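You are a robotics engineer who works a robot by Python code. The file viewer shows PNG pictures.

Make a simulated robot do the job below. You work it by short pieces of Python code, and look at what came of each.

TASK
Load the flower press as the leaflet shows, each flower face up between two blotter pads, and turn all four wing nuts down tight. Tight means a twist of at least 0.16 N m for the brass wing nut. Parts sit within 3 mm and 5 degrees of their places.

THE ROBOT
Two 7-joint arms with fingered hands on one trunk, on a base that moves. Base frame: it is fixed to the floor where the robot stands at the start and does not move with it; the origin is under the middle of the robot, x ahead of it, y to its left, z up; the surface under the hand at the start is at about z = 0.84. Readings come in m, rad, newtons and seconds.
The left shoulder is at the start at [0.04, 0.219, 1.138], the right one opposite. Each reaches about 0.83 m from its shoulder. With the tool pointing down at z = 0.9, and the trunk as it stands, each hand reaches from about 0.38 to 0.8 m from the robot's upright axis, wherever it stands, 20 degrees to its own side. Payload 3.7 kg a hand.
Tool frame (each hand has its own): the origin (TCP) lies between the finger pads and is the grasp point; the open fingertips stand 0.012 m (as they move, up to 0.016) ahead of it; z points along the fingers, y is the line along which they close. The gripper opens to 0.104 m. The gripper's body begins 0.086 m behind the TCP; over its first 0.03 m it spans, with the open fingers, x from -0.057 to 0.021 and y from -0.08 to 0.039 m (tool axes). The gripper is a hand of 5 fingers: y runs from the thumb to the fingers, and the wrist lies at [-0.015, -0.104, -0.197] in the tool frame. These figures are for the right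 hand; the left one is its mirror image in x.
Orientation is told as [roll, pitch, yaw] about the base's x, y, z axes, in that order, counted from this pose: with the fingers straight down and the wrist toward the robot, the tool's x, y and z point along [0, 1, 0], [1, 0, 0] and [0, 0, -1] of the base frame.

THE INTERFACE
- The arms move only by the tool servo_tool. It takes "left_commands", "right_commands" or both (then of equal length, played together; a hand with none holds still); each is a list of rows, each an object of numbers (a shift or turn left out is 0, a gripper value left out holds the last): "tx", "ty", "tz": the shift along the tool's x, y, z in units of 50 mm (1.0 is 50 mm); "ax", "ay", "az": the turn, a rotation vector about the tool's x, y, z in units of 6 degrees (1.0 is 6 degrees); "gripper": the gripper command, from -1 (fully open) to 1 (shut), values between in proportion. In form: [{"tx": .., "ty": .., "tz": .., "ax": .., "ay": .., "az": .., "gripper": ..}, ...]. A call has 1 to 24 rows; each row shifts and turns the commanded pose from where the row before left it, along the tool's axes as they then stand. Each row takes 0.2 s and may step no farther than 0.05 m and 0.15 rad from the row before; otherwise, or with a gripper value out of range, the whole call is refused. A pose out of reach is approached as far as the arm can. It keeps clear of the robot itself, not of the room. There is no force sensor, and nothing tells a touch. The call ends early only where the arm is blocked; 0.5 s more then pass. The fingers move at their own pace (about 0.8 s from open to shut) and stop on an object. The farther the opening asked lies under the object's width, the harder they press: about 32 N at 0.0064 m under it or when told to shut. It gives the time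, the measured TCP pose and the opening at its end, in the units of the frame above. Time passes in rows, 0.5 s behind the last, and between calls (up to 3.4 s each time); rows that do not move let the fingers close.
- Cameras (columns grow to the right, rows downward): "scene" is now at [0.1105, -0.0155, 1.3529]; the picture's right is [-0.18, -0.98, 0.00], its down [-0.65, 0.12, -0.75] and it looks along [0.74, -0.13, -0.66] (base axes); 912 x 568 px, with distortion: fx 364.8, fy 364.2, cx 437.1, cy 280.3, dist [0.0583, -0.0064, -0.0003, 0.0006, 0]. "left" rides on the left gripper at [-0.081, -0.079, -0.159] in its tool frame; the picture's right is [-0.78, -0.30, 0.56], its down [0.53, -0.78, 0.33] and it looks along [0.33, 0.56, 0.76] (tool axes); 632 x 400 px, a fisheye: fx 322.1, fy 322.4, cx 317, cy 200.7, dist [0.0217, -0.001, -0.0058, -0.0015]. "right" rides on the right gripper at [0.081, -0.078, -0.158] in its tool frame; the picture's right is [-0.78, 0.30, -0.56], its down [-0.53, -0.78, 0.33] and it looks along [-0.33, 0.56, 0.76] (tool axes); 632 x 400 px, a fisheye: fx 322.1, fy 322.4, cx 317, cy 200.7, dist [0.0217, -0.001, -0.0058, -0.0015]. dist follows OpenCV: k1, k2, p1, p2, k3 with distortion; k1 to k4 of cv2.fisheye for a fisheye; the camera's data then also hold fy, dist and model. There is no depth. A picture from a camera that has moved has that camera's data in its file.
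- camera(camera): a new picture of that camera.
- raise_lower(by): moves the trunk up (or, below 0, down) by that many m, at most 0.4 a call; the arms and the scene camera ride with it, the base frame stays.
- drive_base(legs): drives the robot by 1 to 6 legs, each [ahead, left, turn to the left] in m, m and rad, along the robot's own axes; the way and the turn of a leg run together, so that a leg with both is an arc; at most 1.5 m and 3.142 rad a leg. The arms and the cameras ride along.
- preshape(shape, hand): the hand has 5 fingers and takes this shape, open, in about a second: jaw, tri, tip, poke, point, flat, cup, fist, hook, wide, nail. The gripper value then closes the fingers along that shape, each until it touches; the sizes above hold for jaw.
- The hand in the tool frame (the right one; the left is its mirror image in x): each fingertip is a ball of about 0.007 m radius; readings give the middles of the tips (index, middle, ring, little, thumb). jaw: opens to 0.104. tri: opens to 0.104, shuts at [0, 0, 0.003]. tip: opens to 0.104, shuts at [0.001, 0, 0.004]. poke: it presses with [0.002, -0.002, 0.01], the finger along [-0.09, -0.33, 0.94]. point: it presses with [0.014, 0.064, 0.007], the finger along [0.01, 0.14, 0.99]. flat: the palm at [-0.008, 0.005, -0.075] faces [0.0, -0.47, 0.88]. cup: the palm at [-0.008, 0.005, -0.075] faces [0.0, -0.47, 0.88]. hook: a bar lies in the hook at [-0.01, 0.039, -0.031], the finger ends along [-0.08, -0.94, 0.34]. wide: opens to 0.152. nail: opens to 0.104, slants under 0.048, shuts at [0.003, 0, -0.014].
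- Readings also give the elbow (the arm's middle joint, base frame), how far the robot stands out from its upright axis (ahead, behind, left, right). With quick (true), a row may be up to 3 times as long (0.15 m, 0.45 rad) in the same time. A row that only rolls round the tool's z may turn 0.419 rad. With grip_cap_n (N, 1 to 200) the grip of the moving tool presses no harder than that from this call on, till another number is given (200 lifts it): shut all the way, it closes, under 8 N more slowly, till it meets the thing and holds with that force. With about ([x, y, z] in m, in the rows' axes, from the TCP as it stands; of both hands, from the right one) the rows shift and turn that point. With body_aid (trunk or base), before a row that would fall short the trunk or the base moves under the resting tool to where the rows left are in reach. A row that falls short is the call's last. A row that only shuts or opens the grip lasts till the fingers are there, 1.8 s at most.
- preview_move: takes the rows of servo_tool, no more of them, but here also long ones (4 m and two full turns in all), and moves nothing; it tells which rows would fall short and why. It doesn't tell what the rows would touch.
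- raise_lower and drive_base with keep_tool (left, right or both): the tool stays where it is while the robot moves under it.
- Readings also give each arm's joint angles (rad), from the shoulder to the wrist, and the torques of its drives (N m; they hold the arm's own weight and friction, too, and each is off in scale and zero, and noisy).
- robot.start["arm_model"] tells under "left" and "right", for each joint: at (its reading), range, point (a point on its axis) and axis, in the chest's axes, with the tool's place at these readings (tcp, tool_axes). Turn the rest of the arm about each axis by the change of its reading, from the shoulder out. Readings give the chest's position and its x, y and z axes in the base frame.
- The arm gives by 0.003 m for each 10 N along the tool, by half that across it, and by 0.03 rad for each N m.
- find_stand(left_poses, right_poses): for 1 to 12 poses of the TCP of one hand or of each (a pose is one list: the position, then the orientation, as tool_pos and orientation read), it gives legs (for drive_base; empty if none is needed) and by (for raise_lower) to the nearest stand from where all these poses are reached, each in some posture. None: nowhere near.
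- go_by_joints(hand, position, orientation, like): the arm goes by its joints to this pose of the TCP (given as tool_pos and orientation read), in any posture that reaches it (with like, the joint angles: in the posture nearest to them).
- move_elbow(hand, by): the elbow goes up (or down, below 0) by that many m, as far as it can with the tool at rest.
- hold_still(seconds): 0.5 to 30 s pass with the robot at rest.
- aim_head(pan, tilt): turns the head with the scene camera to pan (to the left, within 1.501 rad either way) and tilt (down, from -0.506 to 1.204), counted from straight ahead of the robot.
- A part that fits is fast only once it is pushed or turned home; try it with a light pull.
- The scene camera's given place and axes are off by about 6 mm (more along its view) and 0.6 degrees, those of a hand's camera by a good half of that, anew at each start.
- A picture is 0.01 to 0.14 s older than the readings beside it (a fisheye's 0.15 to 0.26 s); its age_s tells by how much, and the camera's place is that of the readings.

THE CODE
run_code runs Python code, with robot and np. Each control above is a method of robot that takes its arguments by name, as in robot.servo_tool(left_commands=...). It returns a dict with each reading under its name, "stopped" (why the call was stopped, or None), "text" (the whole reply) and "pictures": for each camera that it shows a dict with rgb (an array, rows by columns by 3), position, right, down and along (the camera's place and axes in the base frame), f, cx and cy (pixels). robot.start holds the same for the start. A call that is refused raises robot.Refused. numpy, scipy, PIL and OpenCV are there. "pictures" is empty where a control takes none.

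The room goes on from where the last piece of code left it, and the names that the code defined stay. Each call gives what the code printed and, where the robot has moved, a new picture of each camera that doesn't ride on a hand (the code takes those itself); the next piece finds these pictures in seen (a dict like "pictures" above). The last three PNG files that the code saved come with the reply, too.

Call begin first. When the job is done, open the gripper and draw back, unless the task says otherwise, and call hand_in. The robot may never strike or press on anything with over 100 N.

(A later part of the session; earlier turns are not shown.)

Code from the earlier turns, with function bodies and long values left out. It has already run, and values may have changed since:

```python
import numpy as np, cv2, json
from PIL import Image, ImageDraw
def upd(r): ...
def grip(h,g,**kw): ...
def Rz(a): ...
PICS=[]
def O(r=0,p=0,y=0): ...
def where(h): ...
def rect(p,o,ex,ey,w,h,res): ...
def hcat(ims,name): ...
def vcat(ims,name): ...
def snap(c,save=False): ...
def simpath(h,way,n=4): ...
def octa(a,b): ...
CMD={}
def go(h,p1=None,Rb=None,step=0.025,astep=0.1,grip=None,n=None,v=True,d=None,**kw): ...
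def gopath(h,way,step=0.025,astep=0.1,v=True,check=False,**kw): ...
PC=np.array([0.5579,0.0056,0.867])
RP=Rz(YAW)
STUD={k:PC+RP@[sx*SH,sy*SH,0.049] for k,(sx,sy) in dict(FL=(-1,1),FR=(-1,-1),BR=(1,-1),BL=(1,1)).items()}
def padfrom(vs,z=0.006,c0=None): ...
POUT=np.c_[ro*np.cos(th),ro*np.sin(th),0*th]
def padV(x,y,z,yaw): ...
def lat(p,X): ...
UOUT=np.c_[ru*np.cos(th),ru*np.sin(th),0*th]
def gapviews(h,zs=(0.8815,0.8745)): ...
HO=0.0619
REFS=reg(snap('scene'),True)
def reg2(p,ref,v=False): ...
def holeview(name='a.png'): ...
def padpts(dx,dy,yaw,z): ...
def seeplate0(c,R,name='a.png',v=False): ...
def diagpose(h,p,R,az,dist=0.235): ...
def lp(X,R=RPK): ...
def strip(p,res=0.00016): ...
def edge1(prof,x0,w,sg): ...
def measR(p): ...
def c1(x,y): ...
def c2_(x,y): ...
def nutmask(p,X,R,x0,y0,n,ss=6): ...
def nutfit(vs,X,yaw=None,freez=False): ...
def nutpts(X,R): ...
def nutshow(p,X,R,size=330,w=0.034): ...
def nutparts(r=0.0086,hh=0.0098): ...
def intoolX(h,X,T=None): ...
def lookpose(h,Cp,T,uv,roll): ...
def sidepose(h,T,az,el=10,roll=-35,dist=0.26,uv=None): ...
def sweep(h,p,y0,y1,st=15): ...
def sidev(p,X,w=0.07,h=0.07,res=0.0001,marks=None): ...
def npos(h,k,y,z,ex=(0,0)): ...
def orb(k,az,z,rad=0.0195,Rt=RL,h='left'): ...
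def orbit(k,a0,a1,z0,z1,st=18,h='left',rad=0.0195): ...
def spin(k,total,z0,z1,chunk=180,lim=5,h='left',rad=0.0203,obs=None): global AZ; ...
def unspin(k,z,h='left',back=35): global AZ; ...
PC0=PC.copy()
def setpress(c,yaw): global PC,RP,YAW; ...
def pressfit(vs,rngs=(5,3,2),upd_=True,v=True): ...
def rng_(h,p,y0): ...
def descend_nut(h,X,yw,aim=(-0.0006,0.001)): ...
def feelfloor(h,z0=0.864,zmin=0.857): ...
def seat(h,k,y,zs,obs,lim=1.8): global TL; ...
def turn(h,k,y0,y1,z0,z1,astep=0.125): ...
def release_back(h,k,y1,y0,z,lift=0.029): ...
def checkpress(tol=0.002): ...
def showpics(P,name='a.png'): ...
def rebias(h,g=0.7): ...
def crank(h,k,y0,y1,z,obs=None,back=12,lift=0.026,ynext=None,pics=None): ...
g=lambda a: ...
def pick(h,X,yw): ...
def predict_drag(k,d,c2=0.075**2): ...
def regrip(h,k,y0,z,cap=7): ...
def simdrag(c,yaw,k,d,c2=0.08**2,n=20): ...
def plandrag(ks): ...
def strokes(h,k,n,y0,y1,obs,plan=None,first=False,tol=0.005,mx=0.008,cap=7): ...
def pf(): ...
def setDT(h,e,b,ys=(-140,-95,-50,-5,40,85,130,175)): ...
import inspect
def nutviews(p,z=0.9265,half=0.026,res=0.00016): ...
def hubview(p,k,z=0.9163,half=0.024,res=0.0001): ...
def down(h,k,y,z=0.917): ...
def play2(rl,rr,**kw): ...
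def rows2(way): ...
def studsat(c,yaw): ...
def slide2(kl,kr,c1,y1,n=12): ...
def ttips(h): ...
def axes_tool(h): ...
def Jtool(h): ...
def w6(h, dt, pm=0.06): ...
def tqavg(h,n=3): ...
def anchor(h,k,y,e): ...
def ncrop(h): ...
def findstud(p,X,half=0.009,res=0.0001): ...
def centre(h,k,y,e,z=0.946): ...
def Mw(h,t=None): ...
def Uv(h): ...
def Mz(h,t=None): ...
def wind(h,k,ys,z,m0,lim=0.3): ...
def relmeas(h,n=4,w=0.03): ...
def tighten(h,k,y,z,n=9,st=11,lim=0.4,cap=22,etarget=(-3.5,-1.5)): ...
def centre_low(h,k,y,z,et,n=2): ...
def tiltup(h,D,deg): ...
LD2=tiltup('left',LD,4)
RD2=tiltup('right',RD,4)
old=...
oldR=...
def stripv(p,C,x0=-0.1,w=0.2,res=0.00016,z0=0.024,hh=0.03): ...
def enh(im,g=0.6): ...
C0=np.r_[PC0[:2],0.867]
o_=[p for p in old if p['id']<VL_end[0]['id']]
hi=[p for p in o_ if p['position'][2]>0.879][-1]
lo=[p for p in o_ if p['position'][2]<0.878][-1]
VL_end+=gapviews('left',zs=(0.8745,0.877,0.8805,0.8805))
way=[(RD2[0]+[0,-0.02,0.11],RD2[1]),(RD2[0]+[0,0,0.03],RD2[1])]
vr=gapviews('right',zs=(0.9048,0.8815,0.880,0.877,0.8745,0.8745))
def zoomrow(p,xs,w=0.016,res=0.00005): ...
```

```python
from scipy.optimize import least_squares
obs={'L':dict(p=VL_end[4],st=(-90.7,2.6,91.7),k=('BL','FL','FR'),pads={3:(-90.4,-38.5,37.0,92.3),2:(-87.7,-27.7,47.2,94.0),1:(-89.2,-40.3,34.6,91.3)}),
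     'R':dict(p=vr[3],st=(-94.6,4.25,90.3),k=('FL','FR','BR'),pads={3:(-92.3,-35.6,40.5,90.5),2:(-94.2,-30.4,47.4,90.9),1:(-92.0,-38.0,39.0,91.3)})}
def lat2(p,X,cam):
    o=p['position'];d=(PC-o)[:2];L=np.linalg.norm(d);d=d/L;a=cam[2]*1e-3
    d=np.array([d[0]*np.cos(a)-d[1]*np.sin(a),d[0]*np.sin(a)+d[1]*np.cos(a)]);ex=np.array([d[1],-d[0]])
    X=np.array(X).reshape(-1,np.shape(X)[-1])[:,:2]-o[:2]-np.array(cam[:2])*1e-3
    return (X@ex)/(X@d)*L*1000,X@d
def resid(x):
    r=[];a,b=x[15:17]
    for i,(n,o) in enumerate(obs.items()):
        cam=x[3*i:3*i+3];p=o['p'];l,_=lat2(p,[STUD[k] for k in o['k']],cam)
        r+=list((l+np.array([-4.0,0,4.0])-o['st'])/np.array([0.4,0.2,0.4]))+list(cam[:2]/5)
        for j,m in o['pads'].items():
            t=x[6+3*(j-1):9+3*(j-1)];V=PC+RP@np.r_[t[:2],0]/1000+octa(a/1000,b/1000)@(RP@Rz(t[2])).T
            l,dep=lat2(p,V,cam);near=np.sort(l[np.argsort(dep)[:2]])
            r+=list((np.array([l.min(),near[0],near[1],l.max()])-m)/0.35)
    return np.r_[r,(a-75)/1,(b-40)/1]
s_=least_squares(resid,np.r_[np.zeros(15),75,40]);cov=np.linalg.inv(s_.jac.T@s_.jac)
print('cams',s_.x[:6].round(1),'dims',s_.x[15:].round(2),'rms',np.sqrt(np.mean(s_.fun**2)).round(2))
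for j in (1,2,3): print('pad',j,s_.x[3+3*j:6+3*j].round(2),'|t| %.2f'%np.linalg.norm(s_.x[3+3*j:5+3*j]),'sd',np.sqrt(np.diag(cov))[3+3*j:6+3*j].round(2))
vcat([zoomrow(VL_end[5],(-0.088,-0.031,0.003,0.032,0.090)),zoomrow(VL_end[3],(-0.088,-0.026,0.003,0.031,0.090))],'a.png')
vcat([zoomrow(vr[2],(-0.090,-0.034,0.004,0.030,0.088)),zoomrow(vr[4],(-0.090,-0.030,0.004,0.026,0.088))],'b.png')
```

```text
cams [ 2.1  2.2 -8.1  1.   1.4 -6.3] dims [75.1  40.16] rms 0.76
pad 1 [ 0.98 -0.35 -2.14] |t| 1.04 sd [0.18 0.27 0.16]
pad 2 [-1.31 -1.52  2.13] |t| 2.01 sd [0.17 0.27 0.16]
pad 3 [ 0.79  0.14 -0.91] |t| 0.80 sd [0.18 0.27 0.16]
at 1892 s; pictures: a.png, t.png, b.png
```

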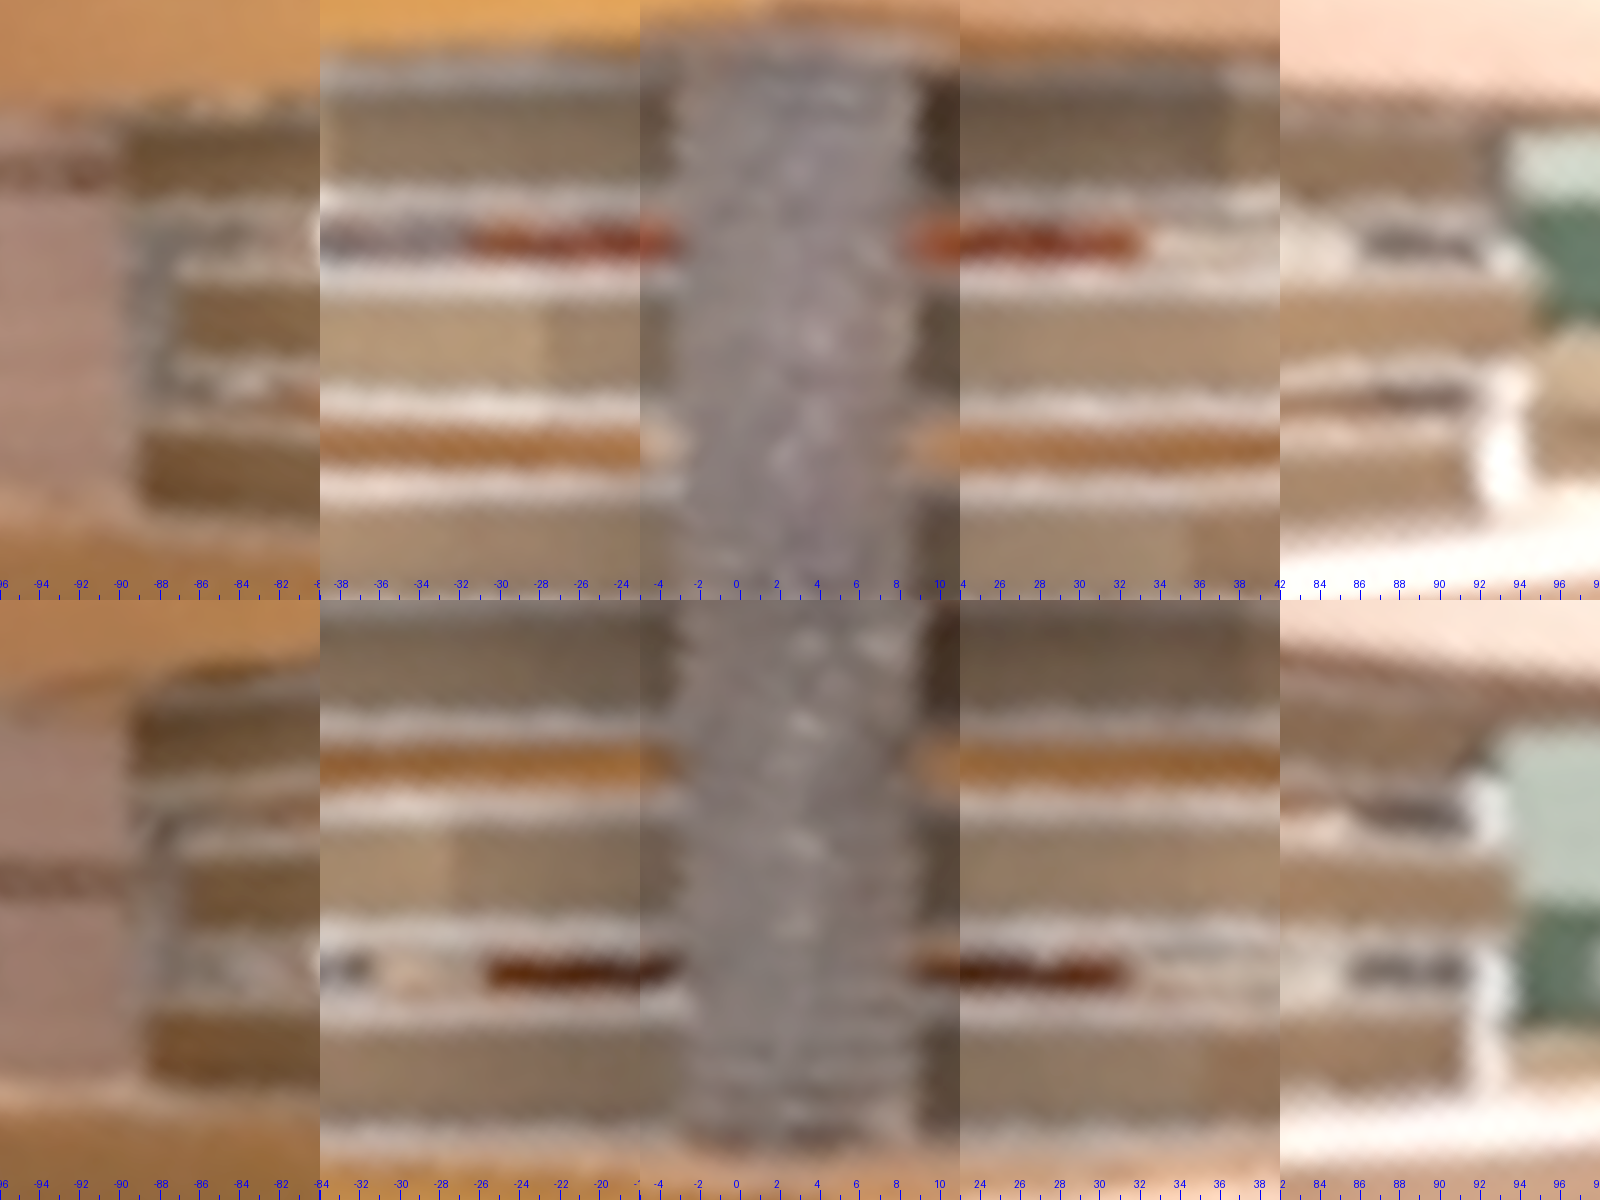

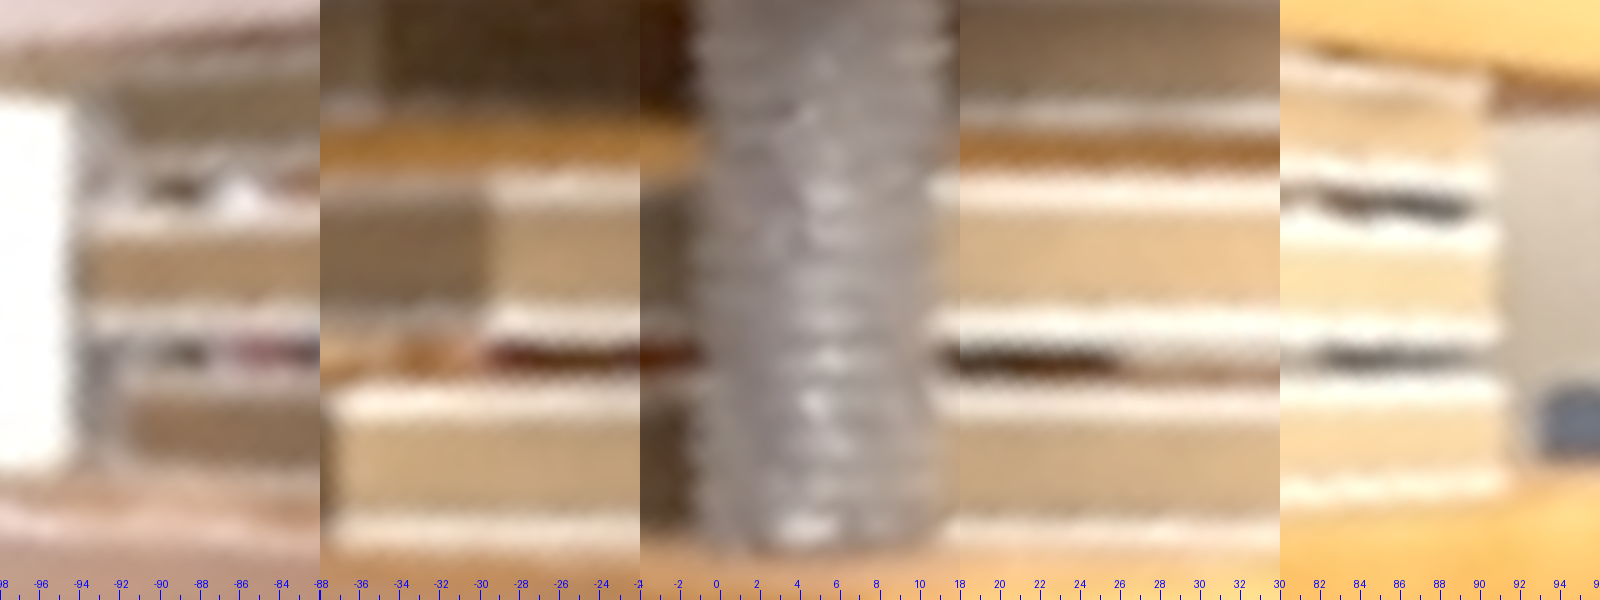

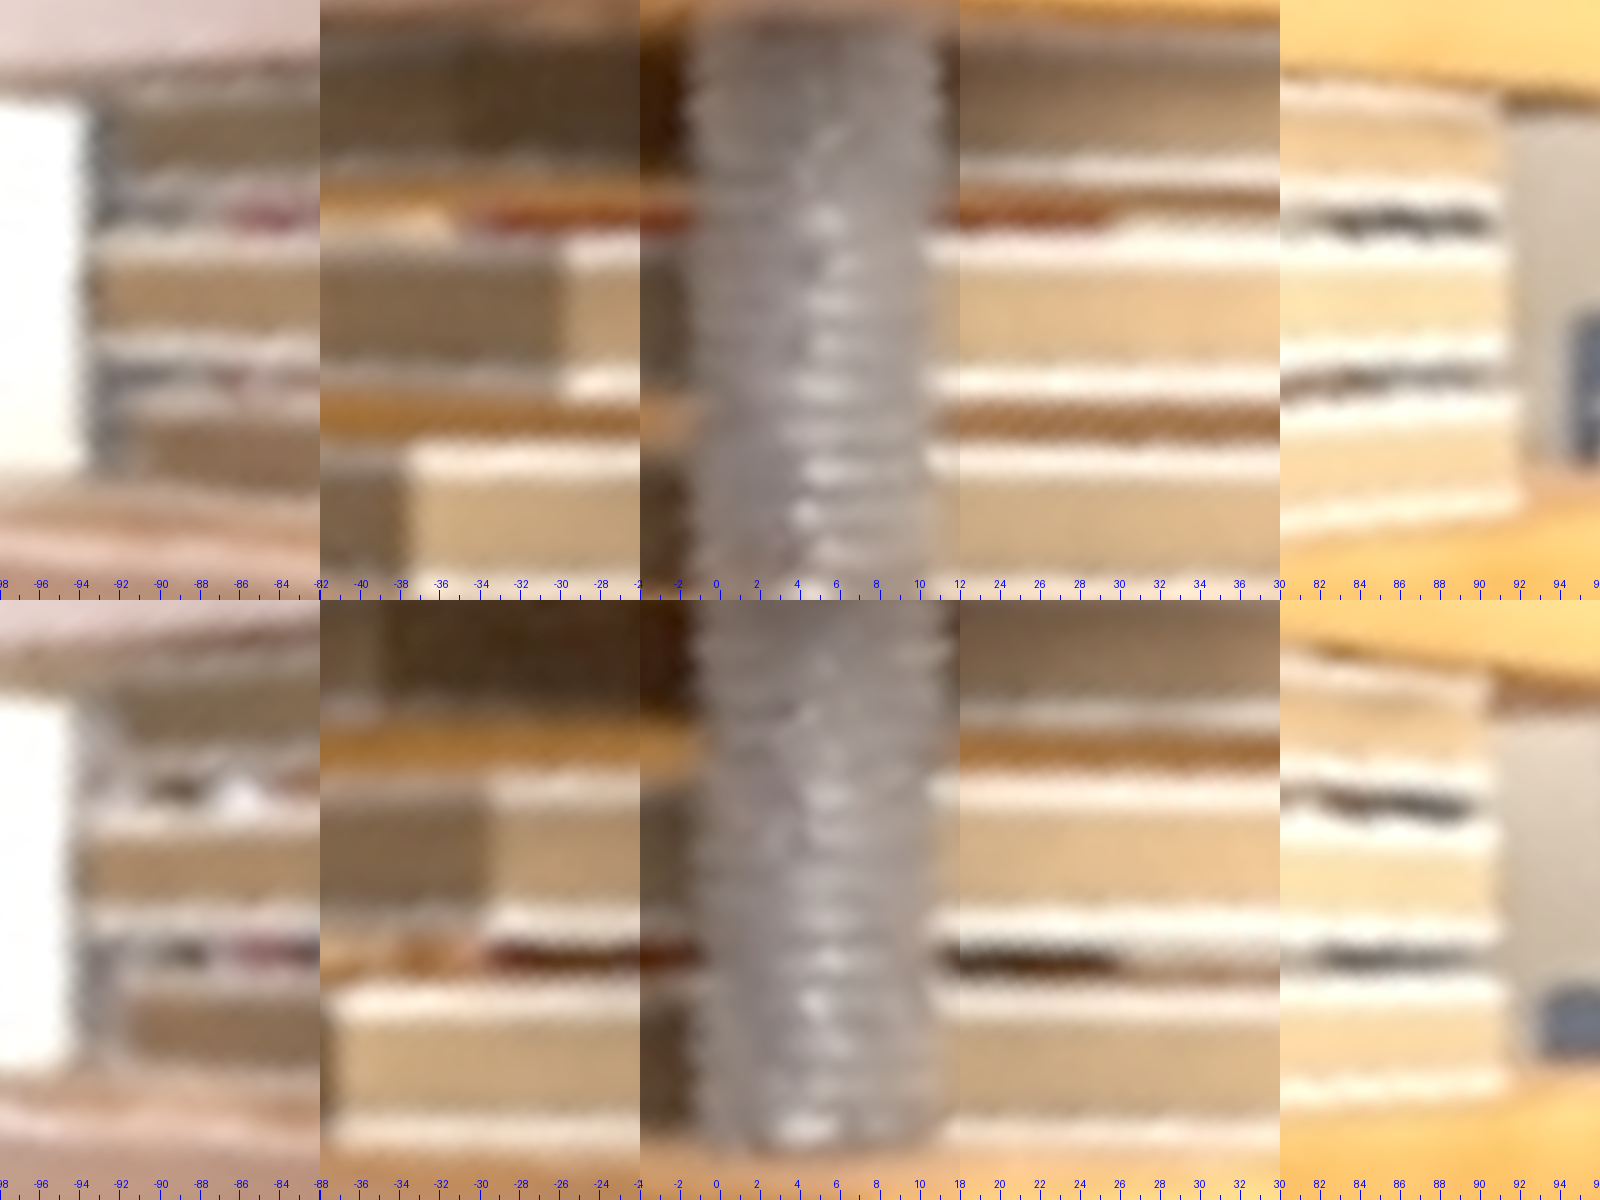

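```python
def zoomrow2(p,xs,z0,hh,w=0.024,res=0.00006,g=0.8):
    ims=[]
    for x in xs:
        I=enh(stripv(p,PC,x0=x-w/2,w=w,res=res,z0=z0,hh=hh),g);d=ImageDraw.Draw(I)
        for k in range(int(np.ceil((x-w/2)*1000)),int((x+w/2)*1000)+1):
            X=(k*1e-3-x+w/2)/res;d.line([X,I.height-(10 if k%2==0 else 5),X,I.height],fill=(0,0,255))
            if k%2==0: d.text((X-6,I.height-22),str(k),fill=(0,0,255))
        ims.append(I)
    return hcat(ims,'t.png')
p_=VL_end[3]
enh(stripv(p_,PC,x0=-0.12,w=0.24,res=0.00015,z0=0.075,hh=0.11),0.8).save('b.png')
vcat([zoomrow2(p_,(-0.087,0.089),0.056,0.024,w=0.03,res=0.00005),zoomrow2(p_,(-0.103,0.003,0.106),0.002,0.02,w=0.02,res=0.00005)],'a.png')
for n,o in obs.items():
    i=0 if n=='L' else 1
    print(n,'centre',lat2(o['p'],PC,s_.x[3*i:3*i+3])[0],[ (k,lat2(o['p'],STUD[k],s_.x[3*i:3*i+3])[0].round(1)) for k in o['k']])
    for nm,OUT in (('pink',POUT),('purple',UOUT)):
        l=lat(o['p'],PC+OUT@RP.T);print(nm,l.min().round(1),l.max().round(1))
print(UOUT.shape,(np.linalg.norm(UOUT[:,:2],axis=1)*1000).round(1)[::max(1,len(UOUT)//72)])
```

```text
L centre [1.1133] [('BL', array([-86.5])), ('FL', array([2.5])), ('FR', array([88.4]))]
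pink -32.2 32.3
purple -29.6 29.0
R centre [-1.0188] [('FL', array([-90.6])), ('FR', array([4.4])), ('BR', array([85.7]))]
pink -32.4 32.1
purple -28.8 26.6
(144, 3) [28.  27.1 25.3 23.4 22.8 24.8 26.8 27.8 28.8 29.  29.3 29.3 29.2 29.1 28.3 27.4 25.9 23.8 22.8 24.  26.2 27.4 28.2 28.7 28.8 29.  28.9 28.7 28.3 27.5 26.8
 25.2 22.8 23.  25.3 27.  27.7 28.6 29.  29.2 29.2 29.1 29.1 28.4 27.5 26.1 23.7 22.7 24.6 26.9 27.8 28.6 28.9 29.1 29.3 28.9 28.6 28.3 27.5 26.4 24.5 22.9
 23.3 25.5 26.9 27.8 28.6 29.  29.1 29.1 28.8 28.6]
at 1892 s; pictures: b.png, t.png, a.png
```

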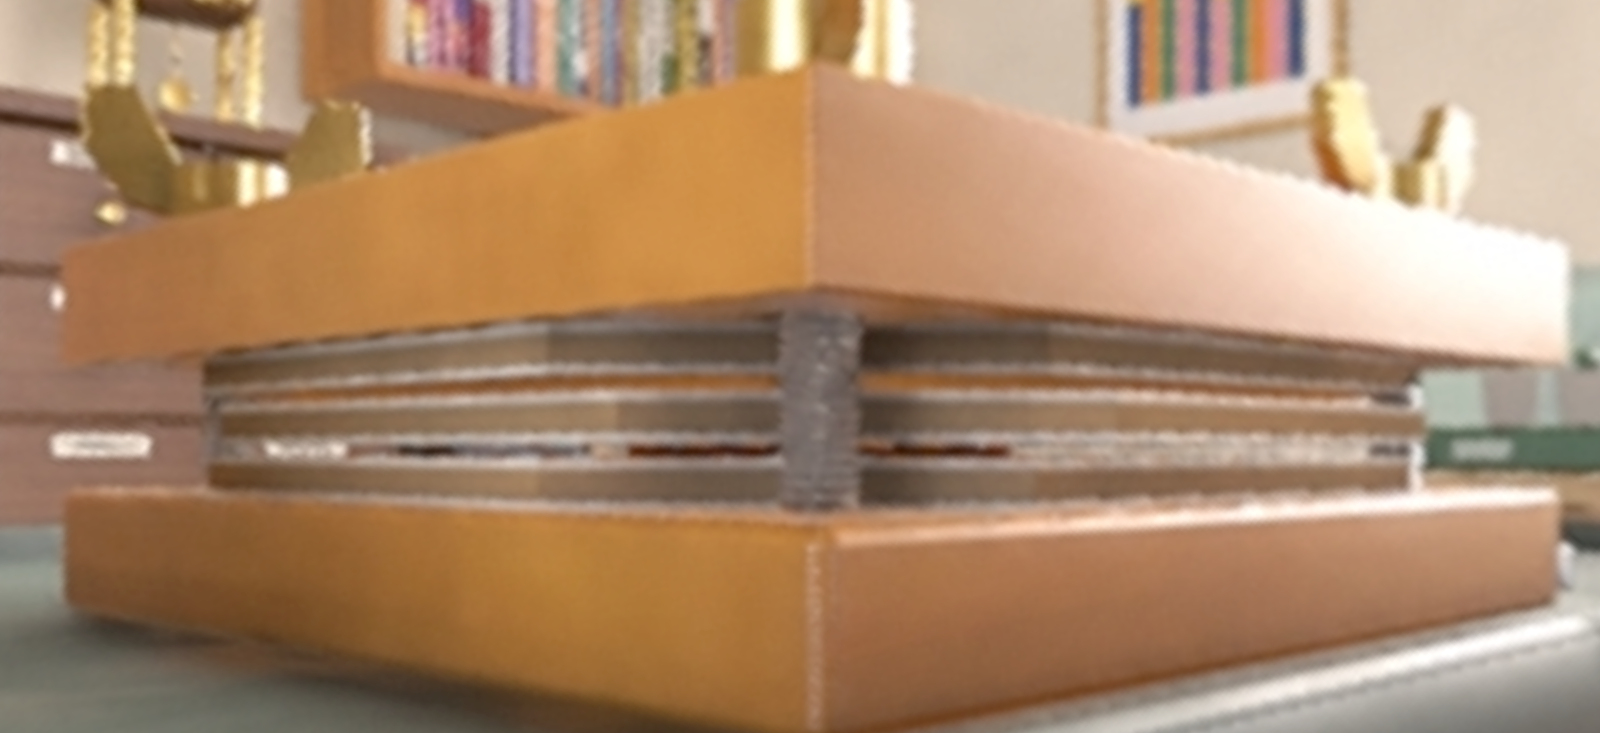

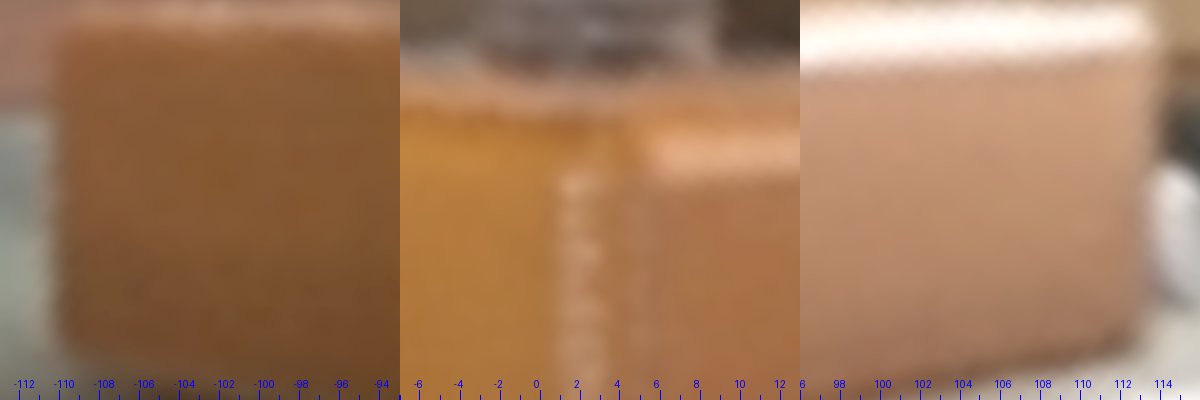

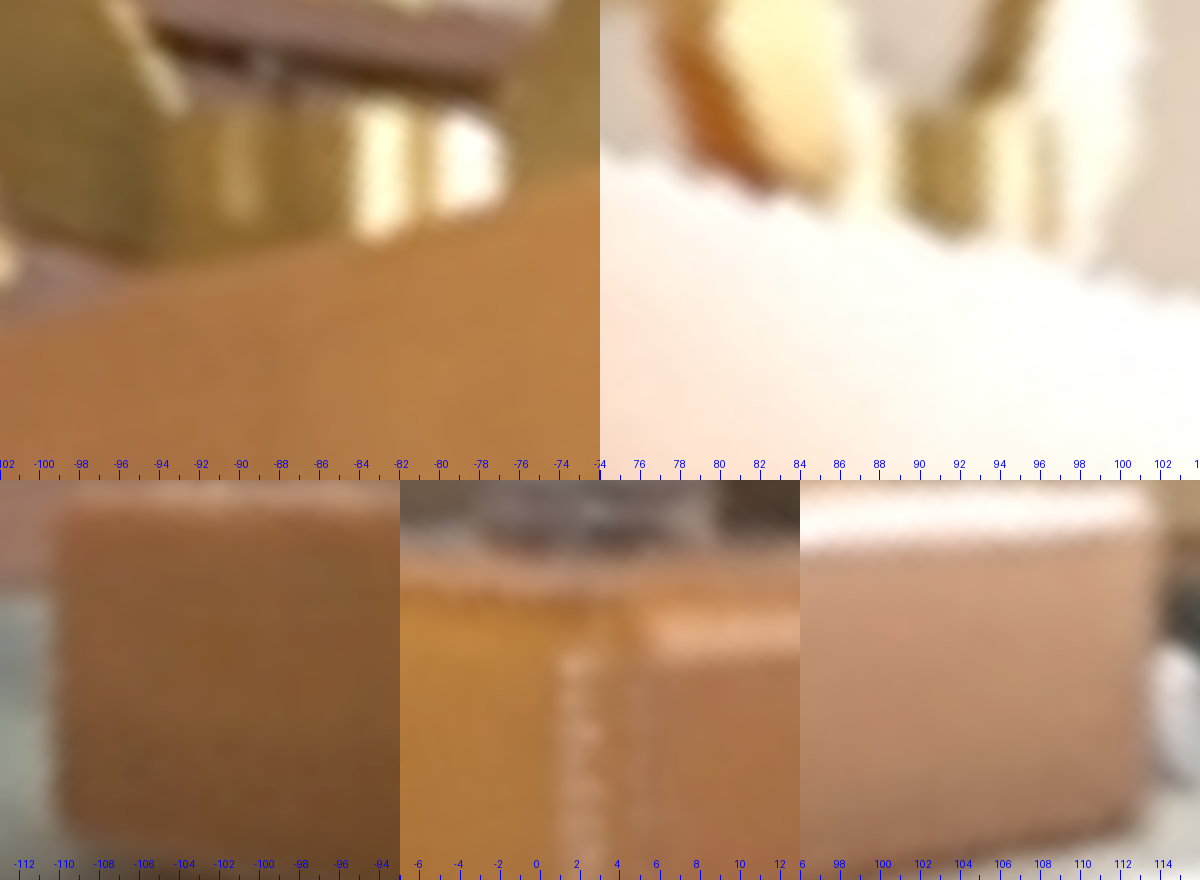

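```python
d_=(PC-vr[5]['position']);d_[2]=0;d_/=np.linalg.norm(d_);exR=np.array([d_[1],-d_[0],0])
go('right',d=tuple(exR*0.008+[0,0,0.007]),step=0.004)
vr2=[]
for z in (0.8815,0.8812,0.882,0.8808,0.8815):
    vr2+=gapviews('right',zs=(z,))
vcat([enh(stripv(p,PC,x0=-0.12,w=0.24,res=0.00015,z0=0.022,hh=0.036),0.8) for p in vr2],'a.png')
```

```text
right cmd [ 0.5029 -0.0317  0.9719] err [ 2.1  3.3 -0.2] [ 0.   0.5 -1. ] open 0.0264
[ 0.3923 -0.1554  0.8804]
[ 0.3914 -0.1552  0.8812]
[ 0.3901 -0.1557  0.8833]
[ 0.3907 -0.1555  0.8808]
[ 0.3913 -0.1544  0.8811]
at 1901 s; pictures: scene, a.png
```

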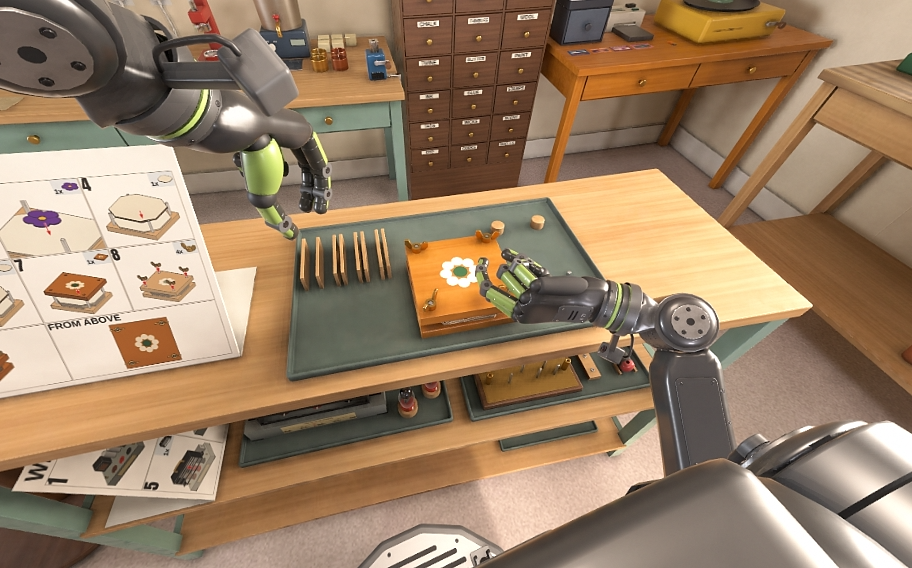

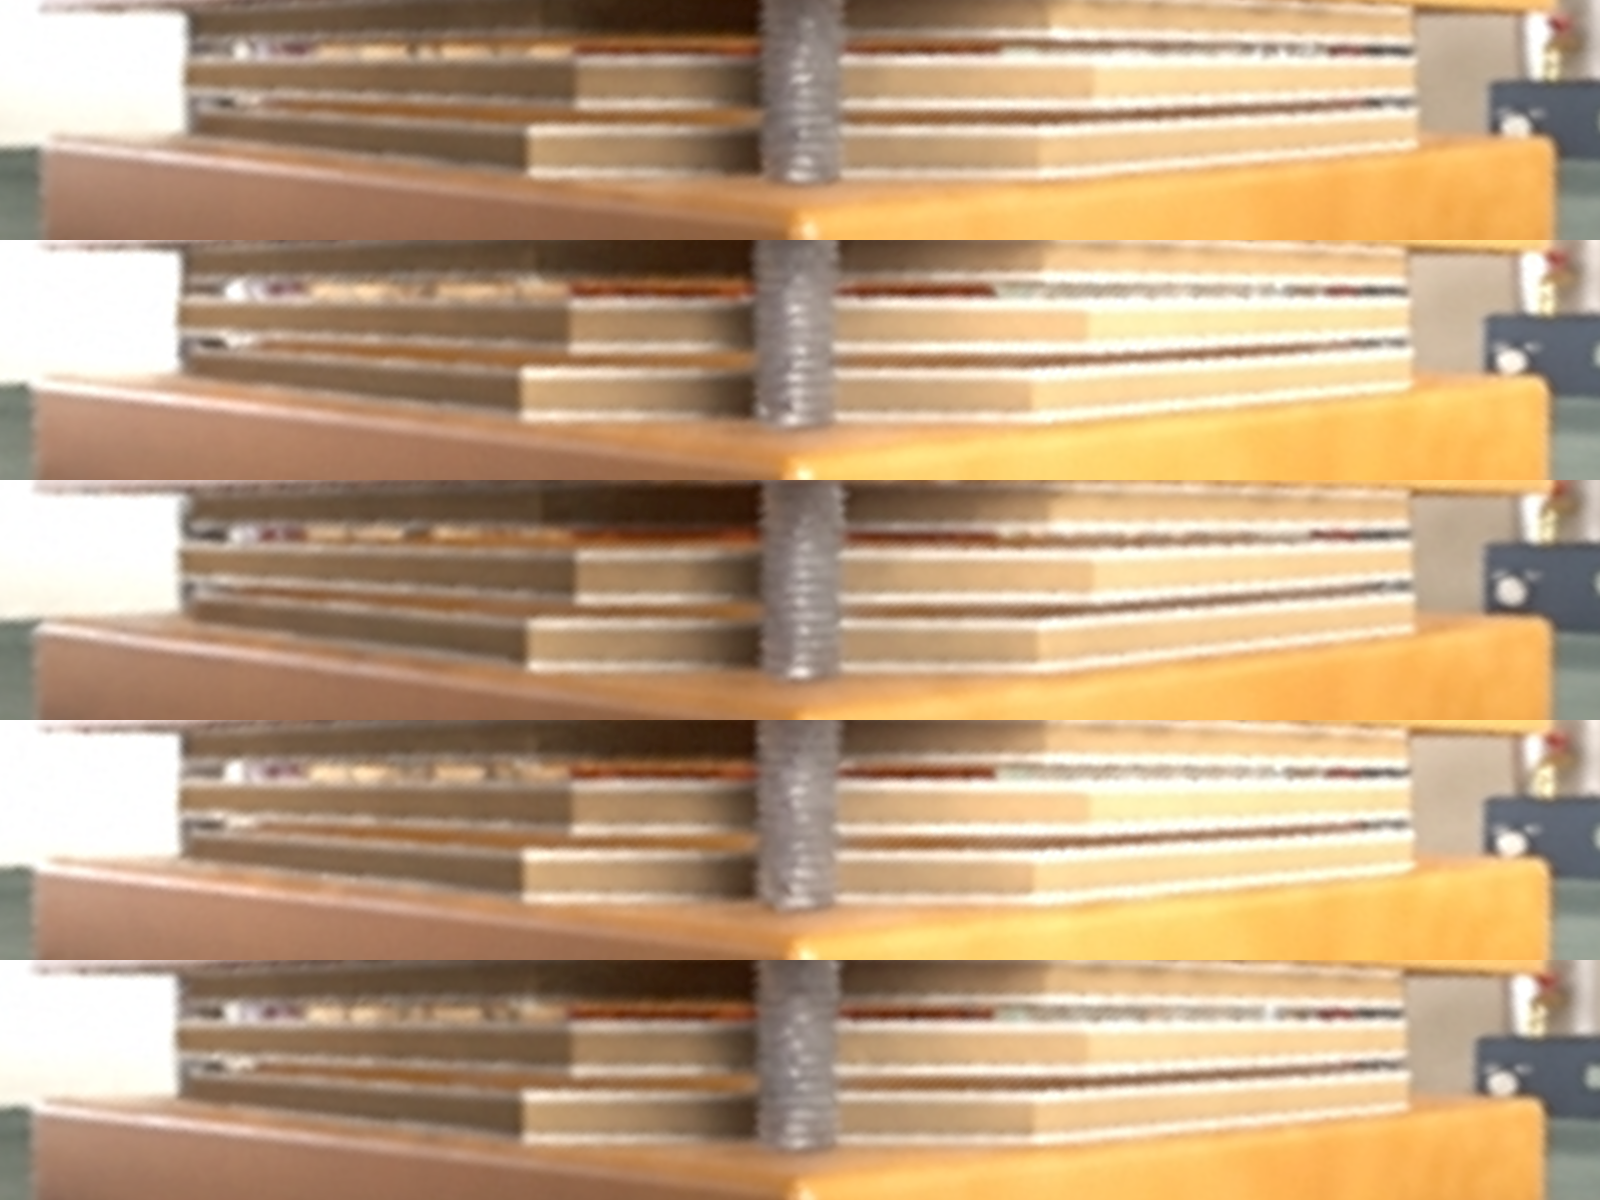

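```python
from scipy.ndimage import gaussian_filter1d
def sedge(prof,x0,rng,res=0.15,sg=3):
    g=np.abs(gaussian_filter1d(prof,sg,order=1));a=int(x0-rng);i=a+int(np.argmax(g[a:int(x0+rng)]))
    return -120+res*(i+0.5+0.5*(g[i-1]-g[i+1])/(g[i-1]-2*g[i]+g[i+1]))
for p in vr2:
    im=np.asarray(stripv(p,PC,x0=-0.12,w=0.24,res=0.00015,z0=0.022,hh=0.036)).astype(float)
    red=im[...,0]/(im[...,1]+8);r=30+int(np.argmax(gaussian_filter1d(red[30:70,880:980].mean(1),1.5)))
    rg=(im[...,0]-im[...,1]);G=im[...,1]
    bl=sedge(rg[r+130:r+160].mean(0),38,14);br=sedge(rg[r+130:r+160].mean(0),1550,14)
    br_=im[...,2]/im[...,0];ns=(sedge(br_[r+18:r+42].mean(0),757,16)+sedge(br_[r+18:r+42].mean(0),838,16))/2
    pl=sedge(G[r-2:r+4].mean(0),572,16);pr=sedge(G[r-2:r+4].mean(0),997,16)
    mid=(bl+br)/2;dl=(ns-mid)/(140+53);c=mid+dl*53
    print('base %.2f %.2f near %.2f centre %.2f pink %.2f %.2f span %.1f -> offset %.2f'%(bl,br,ns,c,pl,pr,pr-pl,(pl+pr)/2-c+0.15))
for p in (VL_end[1],VL_end[5],VL_end[6]):
    im=np.asarray(stripv(p,PC,x0=-0.12,w=0.24,res=0.00015,z0=0.022,hh=0.036)).astype(float)
    red=im[...,0]/(im[...,1]+8);r=30+int(np.argmax(gaussian_filter1d(red[30:80,900:990].mean(1),1.5)))
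    rg=(im[...,0]-im[...,1]);G=im[...,1]
    bl=sedge(rg[r+140:r+160].mean(0),62,16);br=sedge(rg[r+130:r+160].mean(0),1555,16)
    br_=im[...,2]/im[...,0];ns=(sedge(br_[r+18:r+42].mean(0),777,16)+sedge(br_[r+18:r+42].mean(0),858,16))/2
    pl=sedge(red[r-2:r+4].mean(0),590,20);pr=sedge(G[r-2:r+4].mean(0),1020,16)
    mid=(bl+br)/2;dl=(ns-mid)/(140+53);c=mid+dl*53
    print('LEFT base %.2f %.2f near %.2f centre %.2f pink %.2f %.2f span %.1f -> offset %.2f'%(bl,br,ns,c,pl,pr,pr-pl,(pl+pr)/2-c-0.05))
print((np.linalg.norm(POUT[:,:2],axis=1)*1000).round(1)[::2])
```

```text
base -113.60 113.26 near 0.18 centre -0.08 pink -34.07 30.19 span 64.3 -> offset -1.71
base -114.67 112.46 near -0.98 centre -1.07 pink -34.50 29.24 span 63.7 -> offset -1.41
base -114.67 112.68 near 0.21 centre -0.66 pink -34.22 29.80 span 64.0 -> offset -1.40
base -114.71 112.68 near -0.41 centre -0.85 pink -34.60 29.29 span 63.9 -> offset -1.66
base -115.06 111.63 near -0.68 centre -1.43 pink -35.07 29.08 span 64.2 -> offset -1.41
LEFT base -111.70 113.48 near 2.30 centre 1.28 pink -31.90 33.77 span 65.7 -> offset -0.39
LEFT base -111.01 114.83 near 2.73 centre 2.13 pink -31.39 33.28 span 64.7 -> offset -1.24
LEFT base -110.85 114.58 near 2.89 centre 2.15 pink -29.45 33.15 span 62.6 -> offset -0.34
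[32.2 31.7 30.5 28.3 24.8 24.8 28.3 30.5 31.7 32.2 31.7 30.5 28.3 24.8 24.8 28.3 30.5 31.7 32.2 31.7 30.5 28.3 24.8 24.8 28.3 30.5 31.7 32.2 31.7 30.5 28.3
 24.8 24.8 28.3 30.5 31.7 32.2 31.7 30.5 28.3 24.8 24.8 28.3 30.5 31.7 32.2 31.7 30.5 28.3 24.8 24.8 28.3 30.5 31.7 32.2 31.7 30.5 28.3 24.8 24.8 28.3 30.5
 31.7 32.2 31.7 30.5 28.3 24.8 24.8 28.3 30.5 31.7]
at 1901 s; pictures: none, as the robot has not moved
```

```python
p_,R_=CMD['right']
gopath('right',[(p_+[0,0,0.04],R_),(p_+[-0.01,-0.06,0.14],R_),(np.array([0.50,-0.18,1.12]),O(0,0,40))],check=True)
upd(robot.hold_still(seconds=0.5))
pr_=snap('right');pl_=snap('left')
r1=nutviews(pr_);r2=nutviews(pl_);vcat([hcat(r1,'t.png'),hcat(r2,'t.png')],'a.png')
grip('left',-1.0,grip_cap_n=200);grip('right',-1.0,grip_cap_n=200)
gopath('right',[(np.array([0.46,-0.26,1.14]),O(0,0,30))],check=True)
gopath('left',[(np.array([0.45,0.27,1.15]),O(0,0,-30))],check=True)
upd(robot.hold_still(seconds=2))
ps_=reg2(snap('scene'),REFS);pressfit([ps_],upd_=False)
where('left');where('right')
a_=Image.fromarray(ps_['rgb']).crop((270,170,660,400)).resize((1560,920),Image.BICUBIC);a_.save('b.png')
Image.fromarray(robot.start['pictures']['scene']['rgb']).save('c.png')
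```

```text
right cmd [ 0.5  -0.18  1.12] err [-0.1  3.4 -1.8] [ 0.   0.9 -0.9] open 0.0264
left open 0.096
right open 0.1028
right cmd [ 0.46 -0.26  1.14] err [-0.7  4.6 -0.5] [ 0.5  0.5 -1.2] open 0.1028
left cmd [0.45 0.27 1.15] err [-0.1  1.9 -1. ] [-0.3  0.1 -0. ] open 0.096
press [1.4 0.4] dyaw -0.2 n 32 1 res 0.08
left [0.4517 0.2737 1.1491] [ -0.3   0.1 -30. ] open 0.096 q [2.128, 0.759, -1.463, 2.046, 1.751, -1.304, 0.728]
right [ 0.4611 -0.2541  1.1404] [ 0.6  0.2 28.8] open 0.1028 q [-0.044, 1.433, 0.927, 1.855, 1.765, -1.813, -0.052]
at 1920 s; pictures: scene, a.png, b.png, c.png
```

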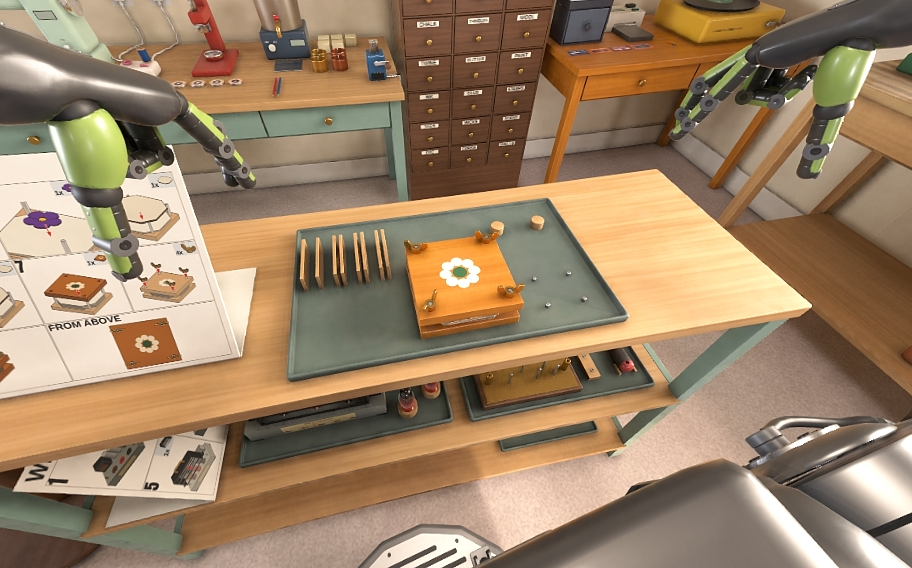

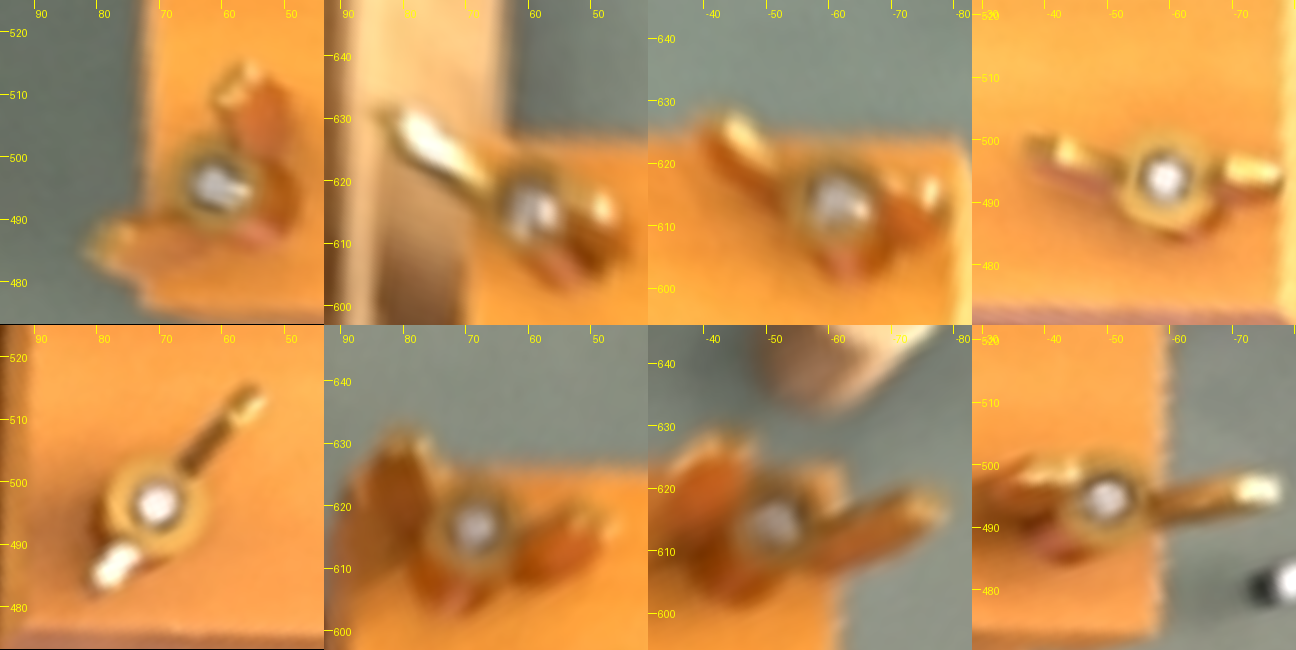

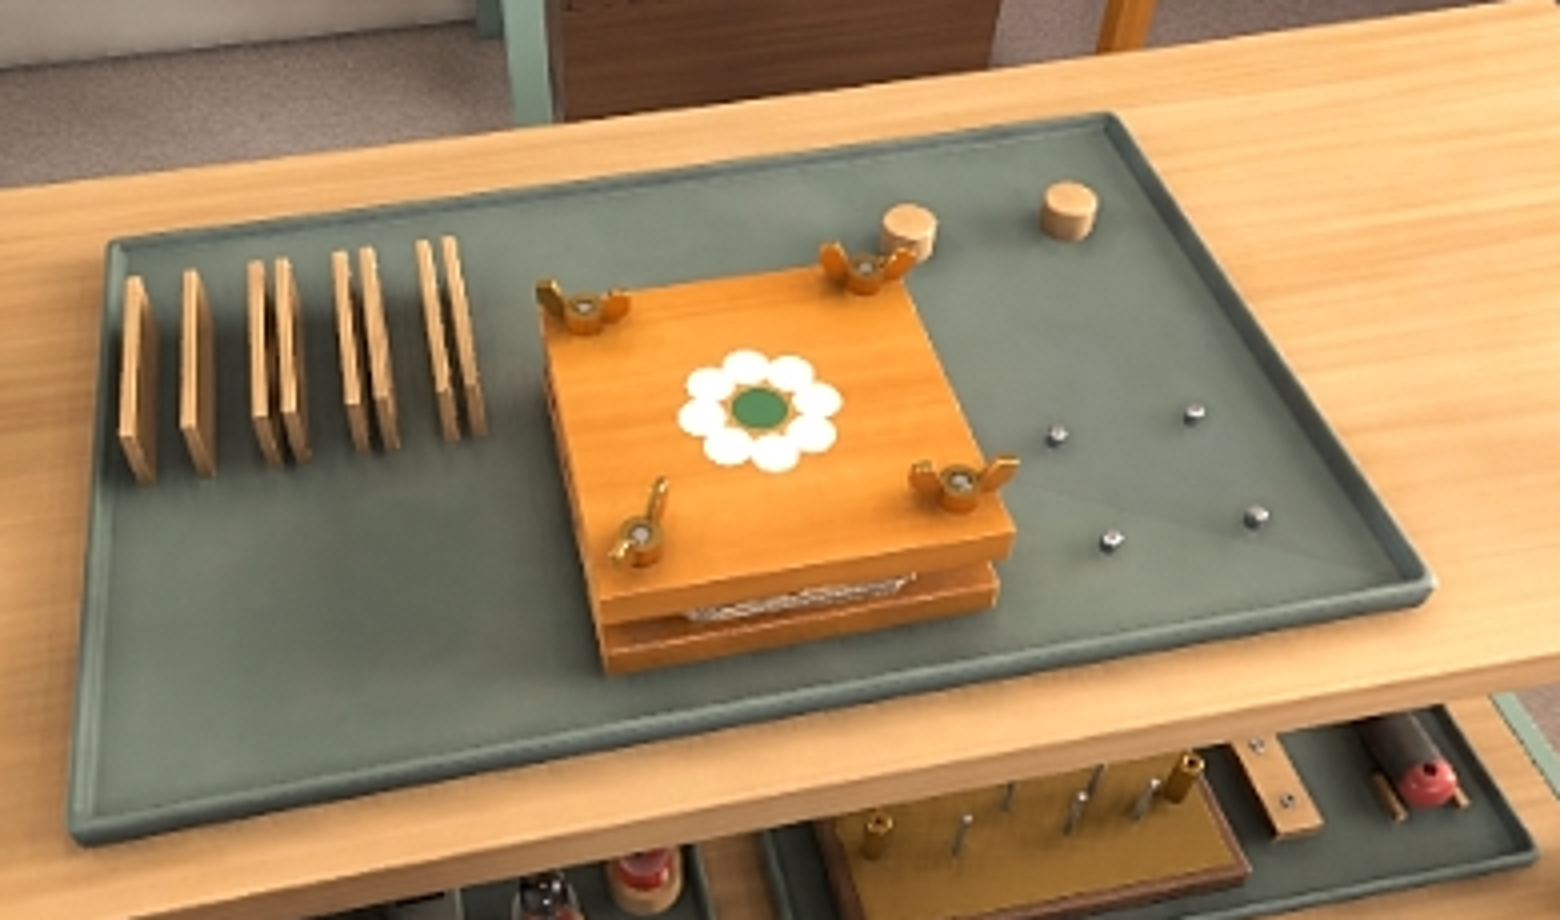

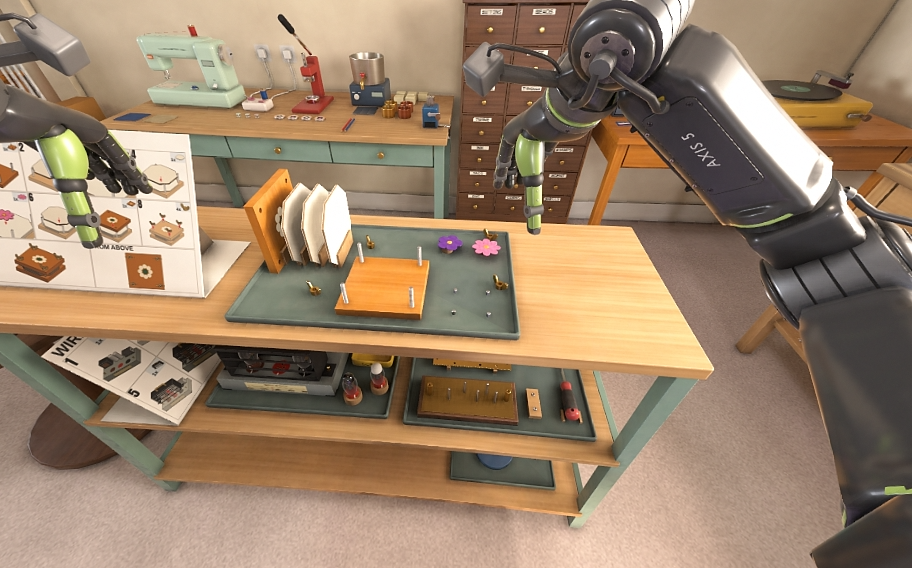

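Request:
hand_in()

```text
Handed in.
```

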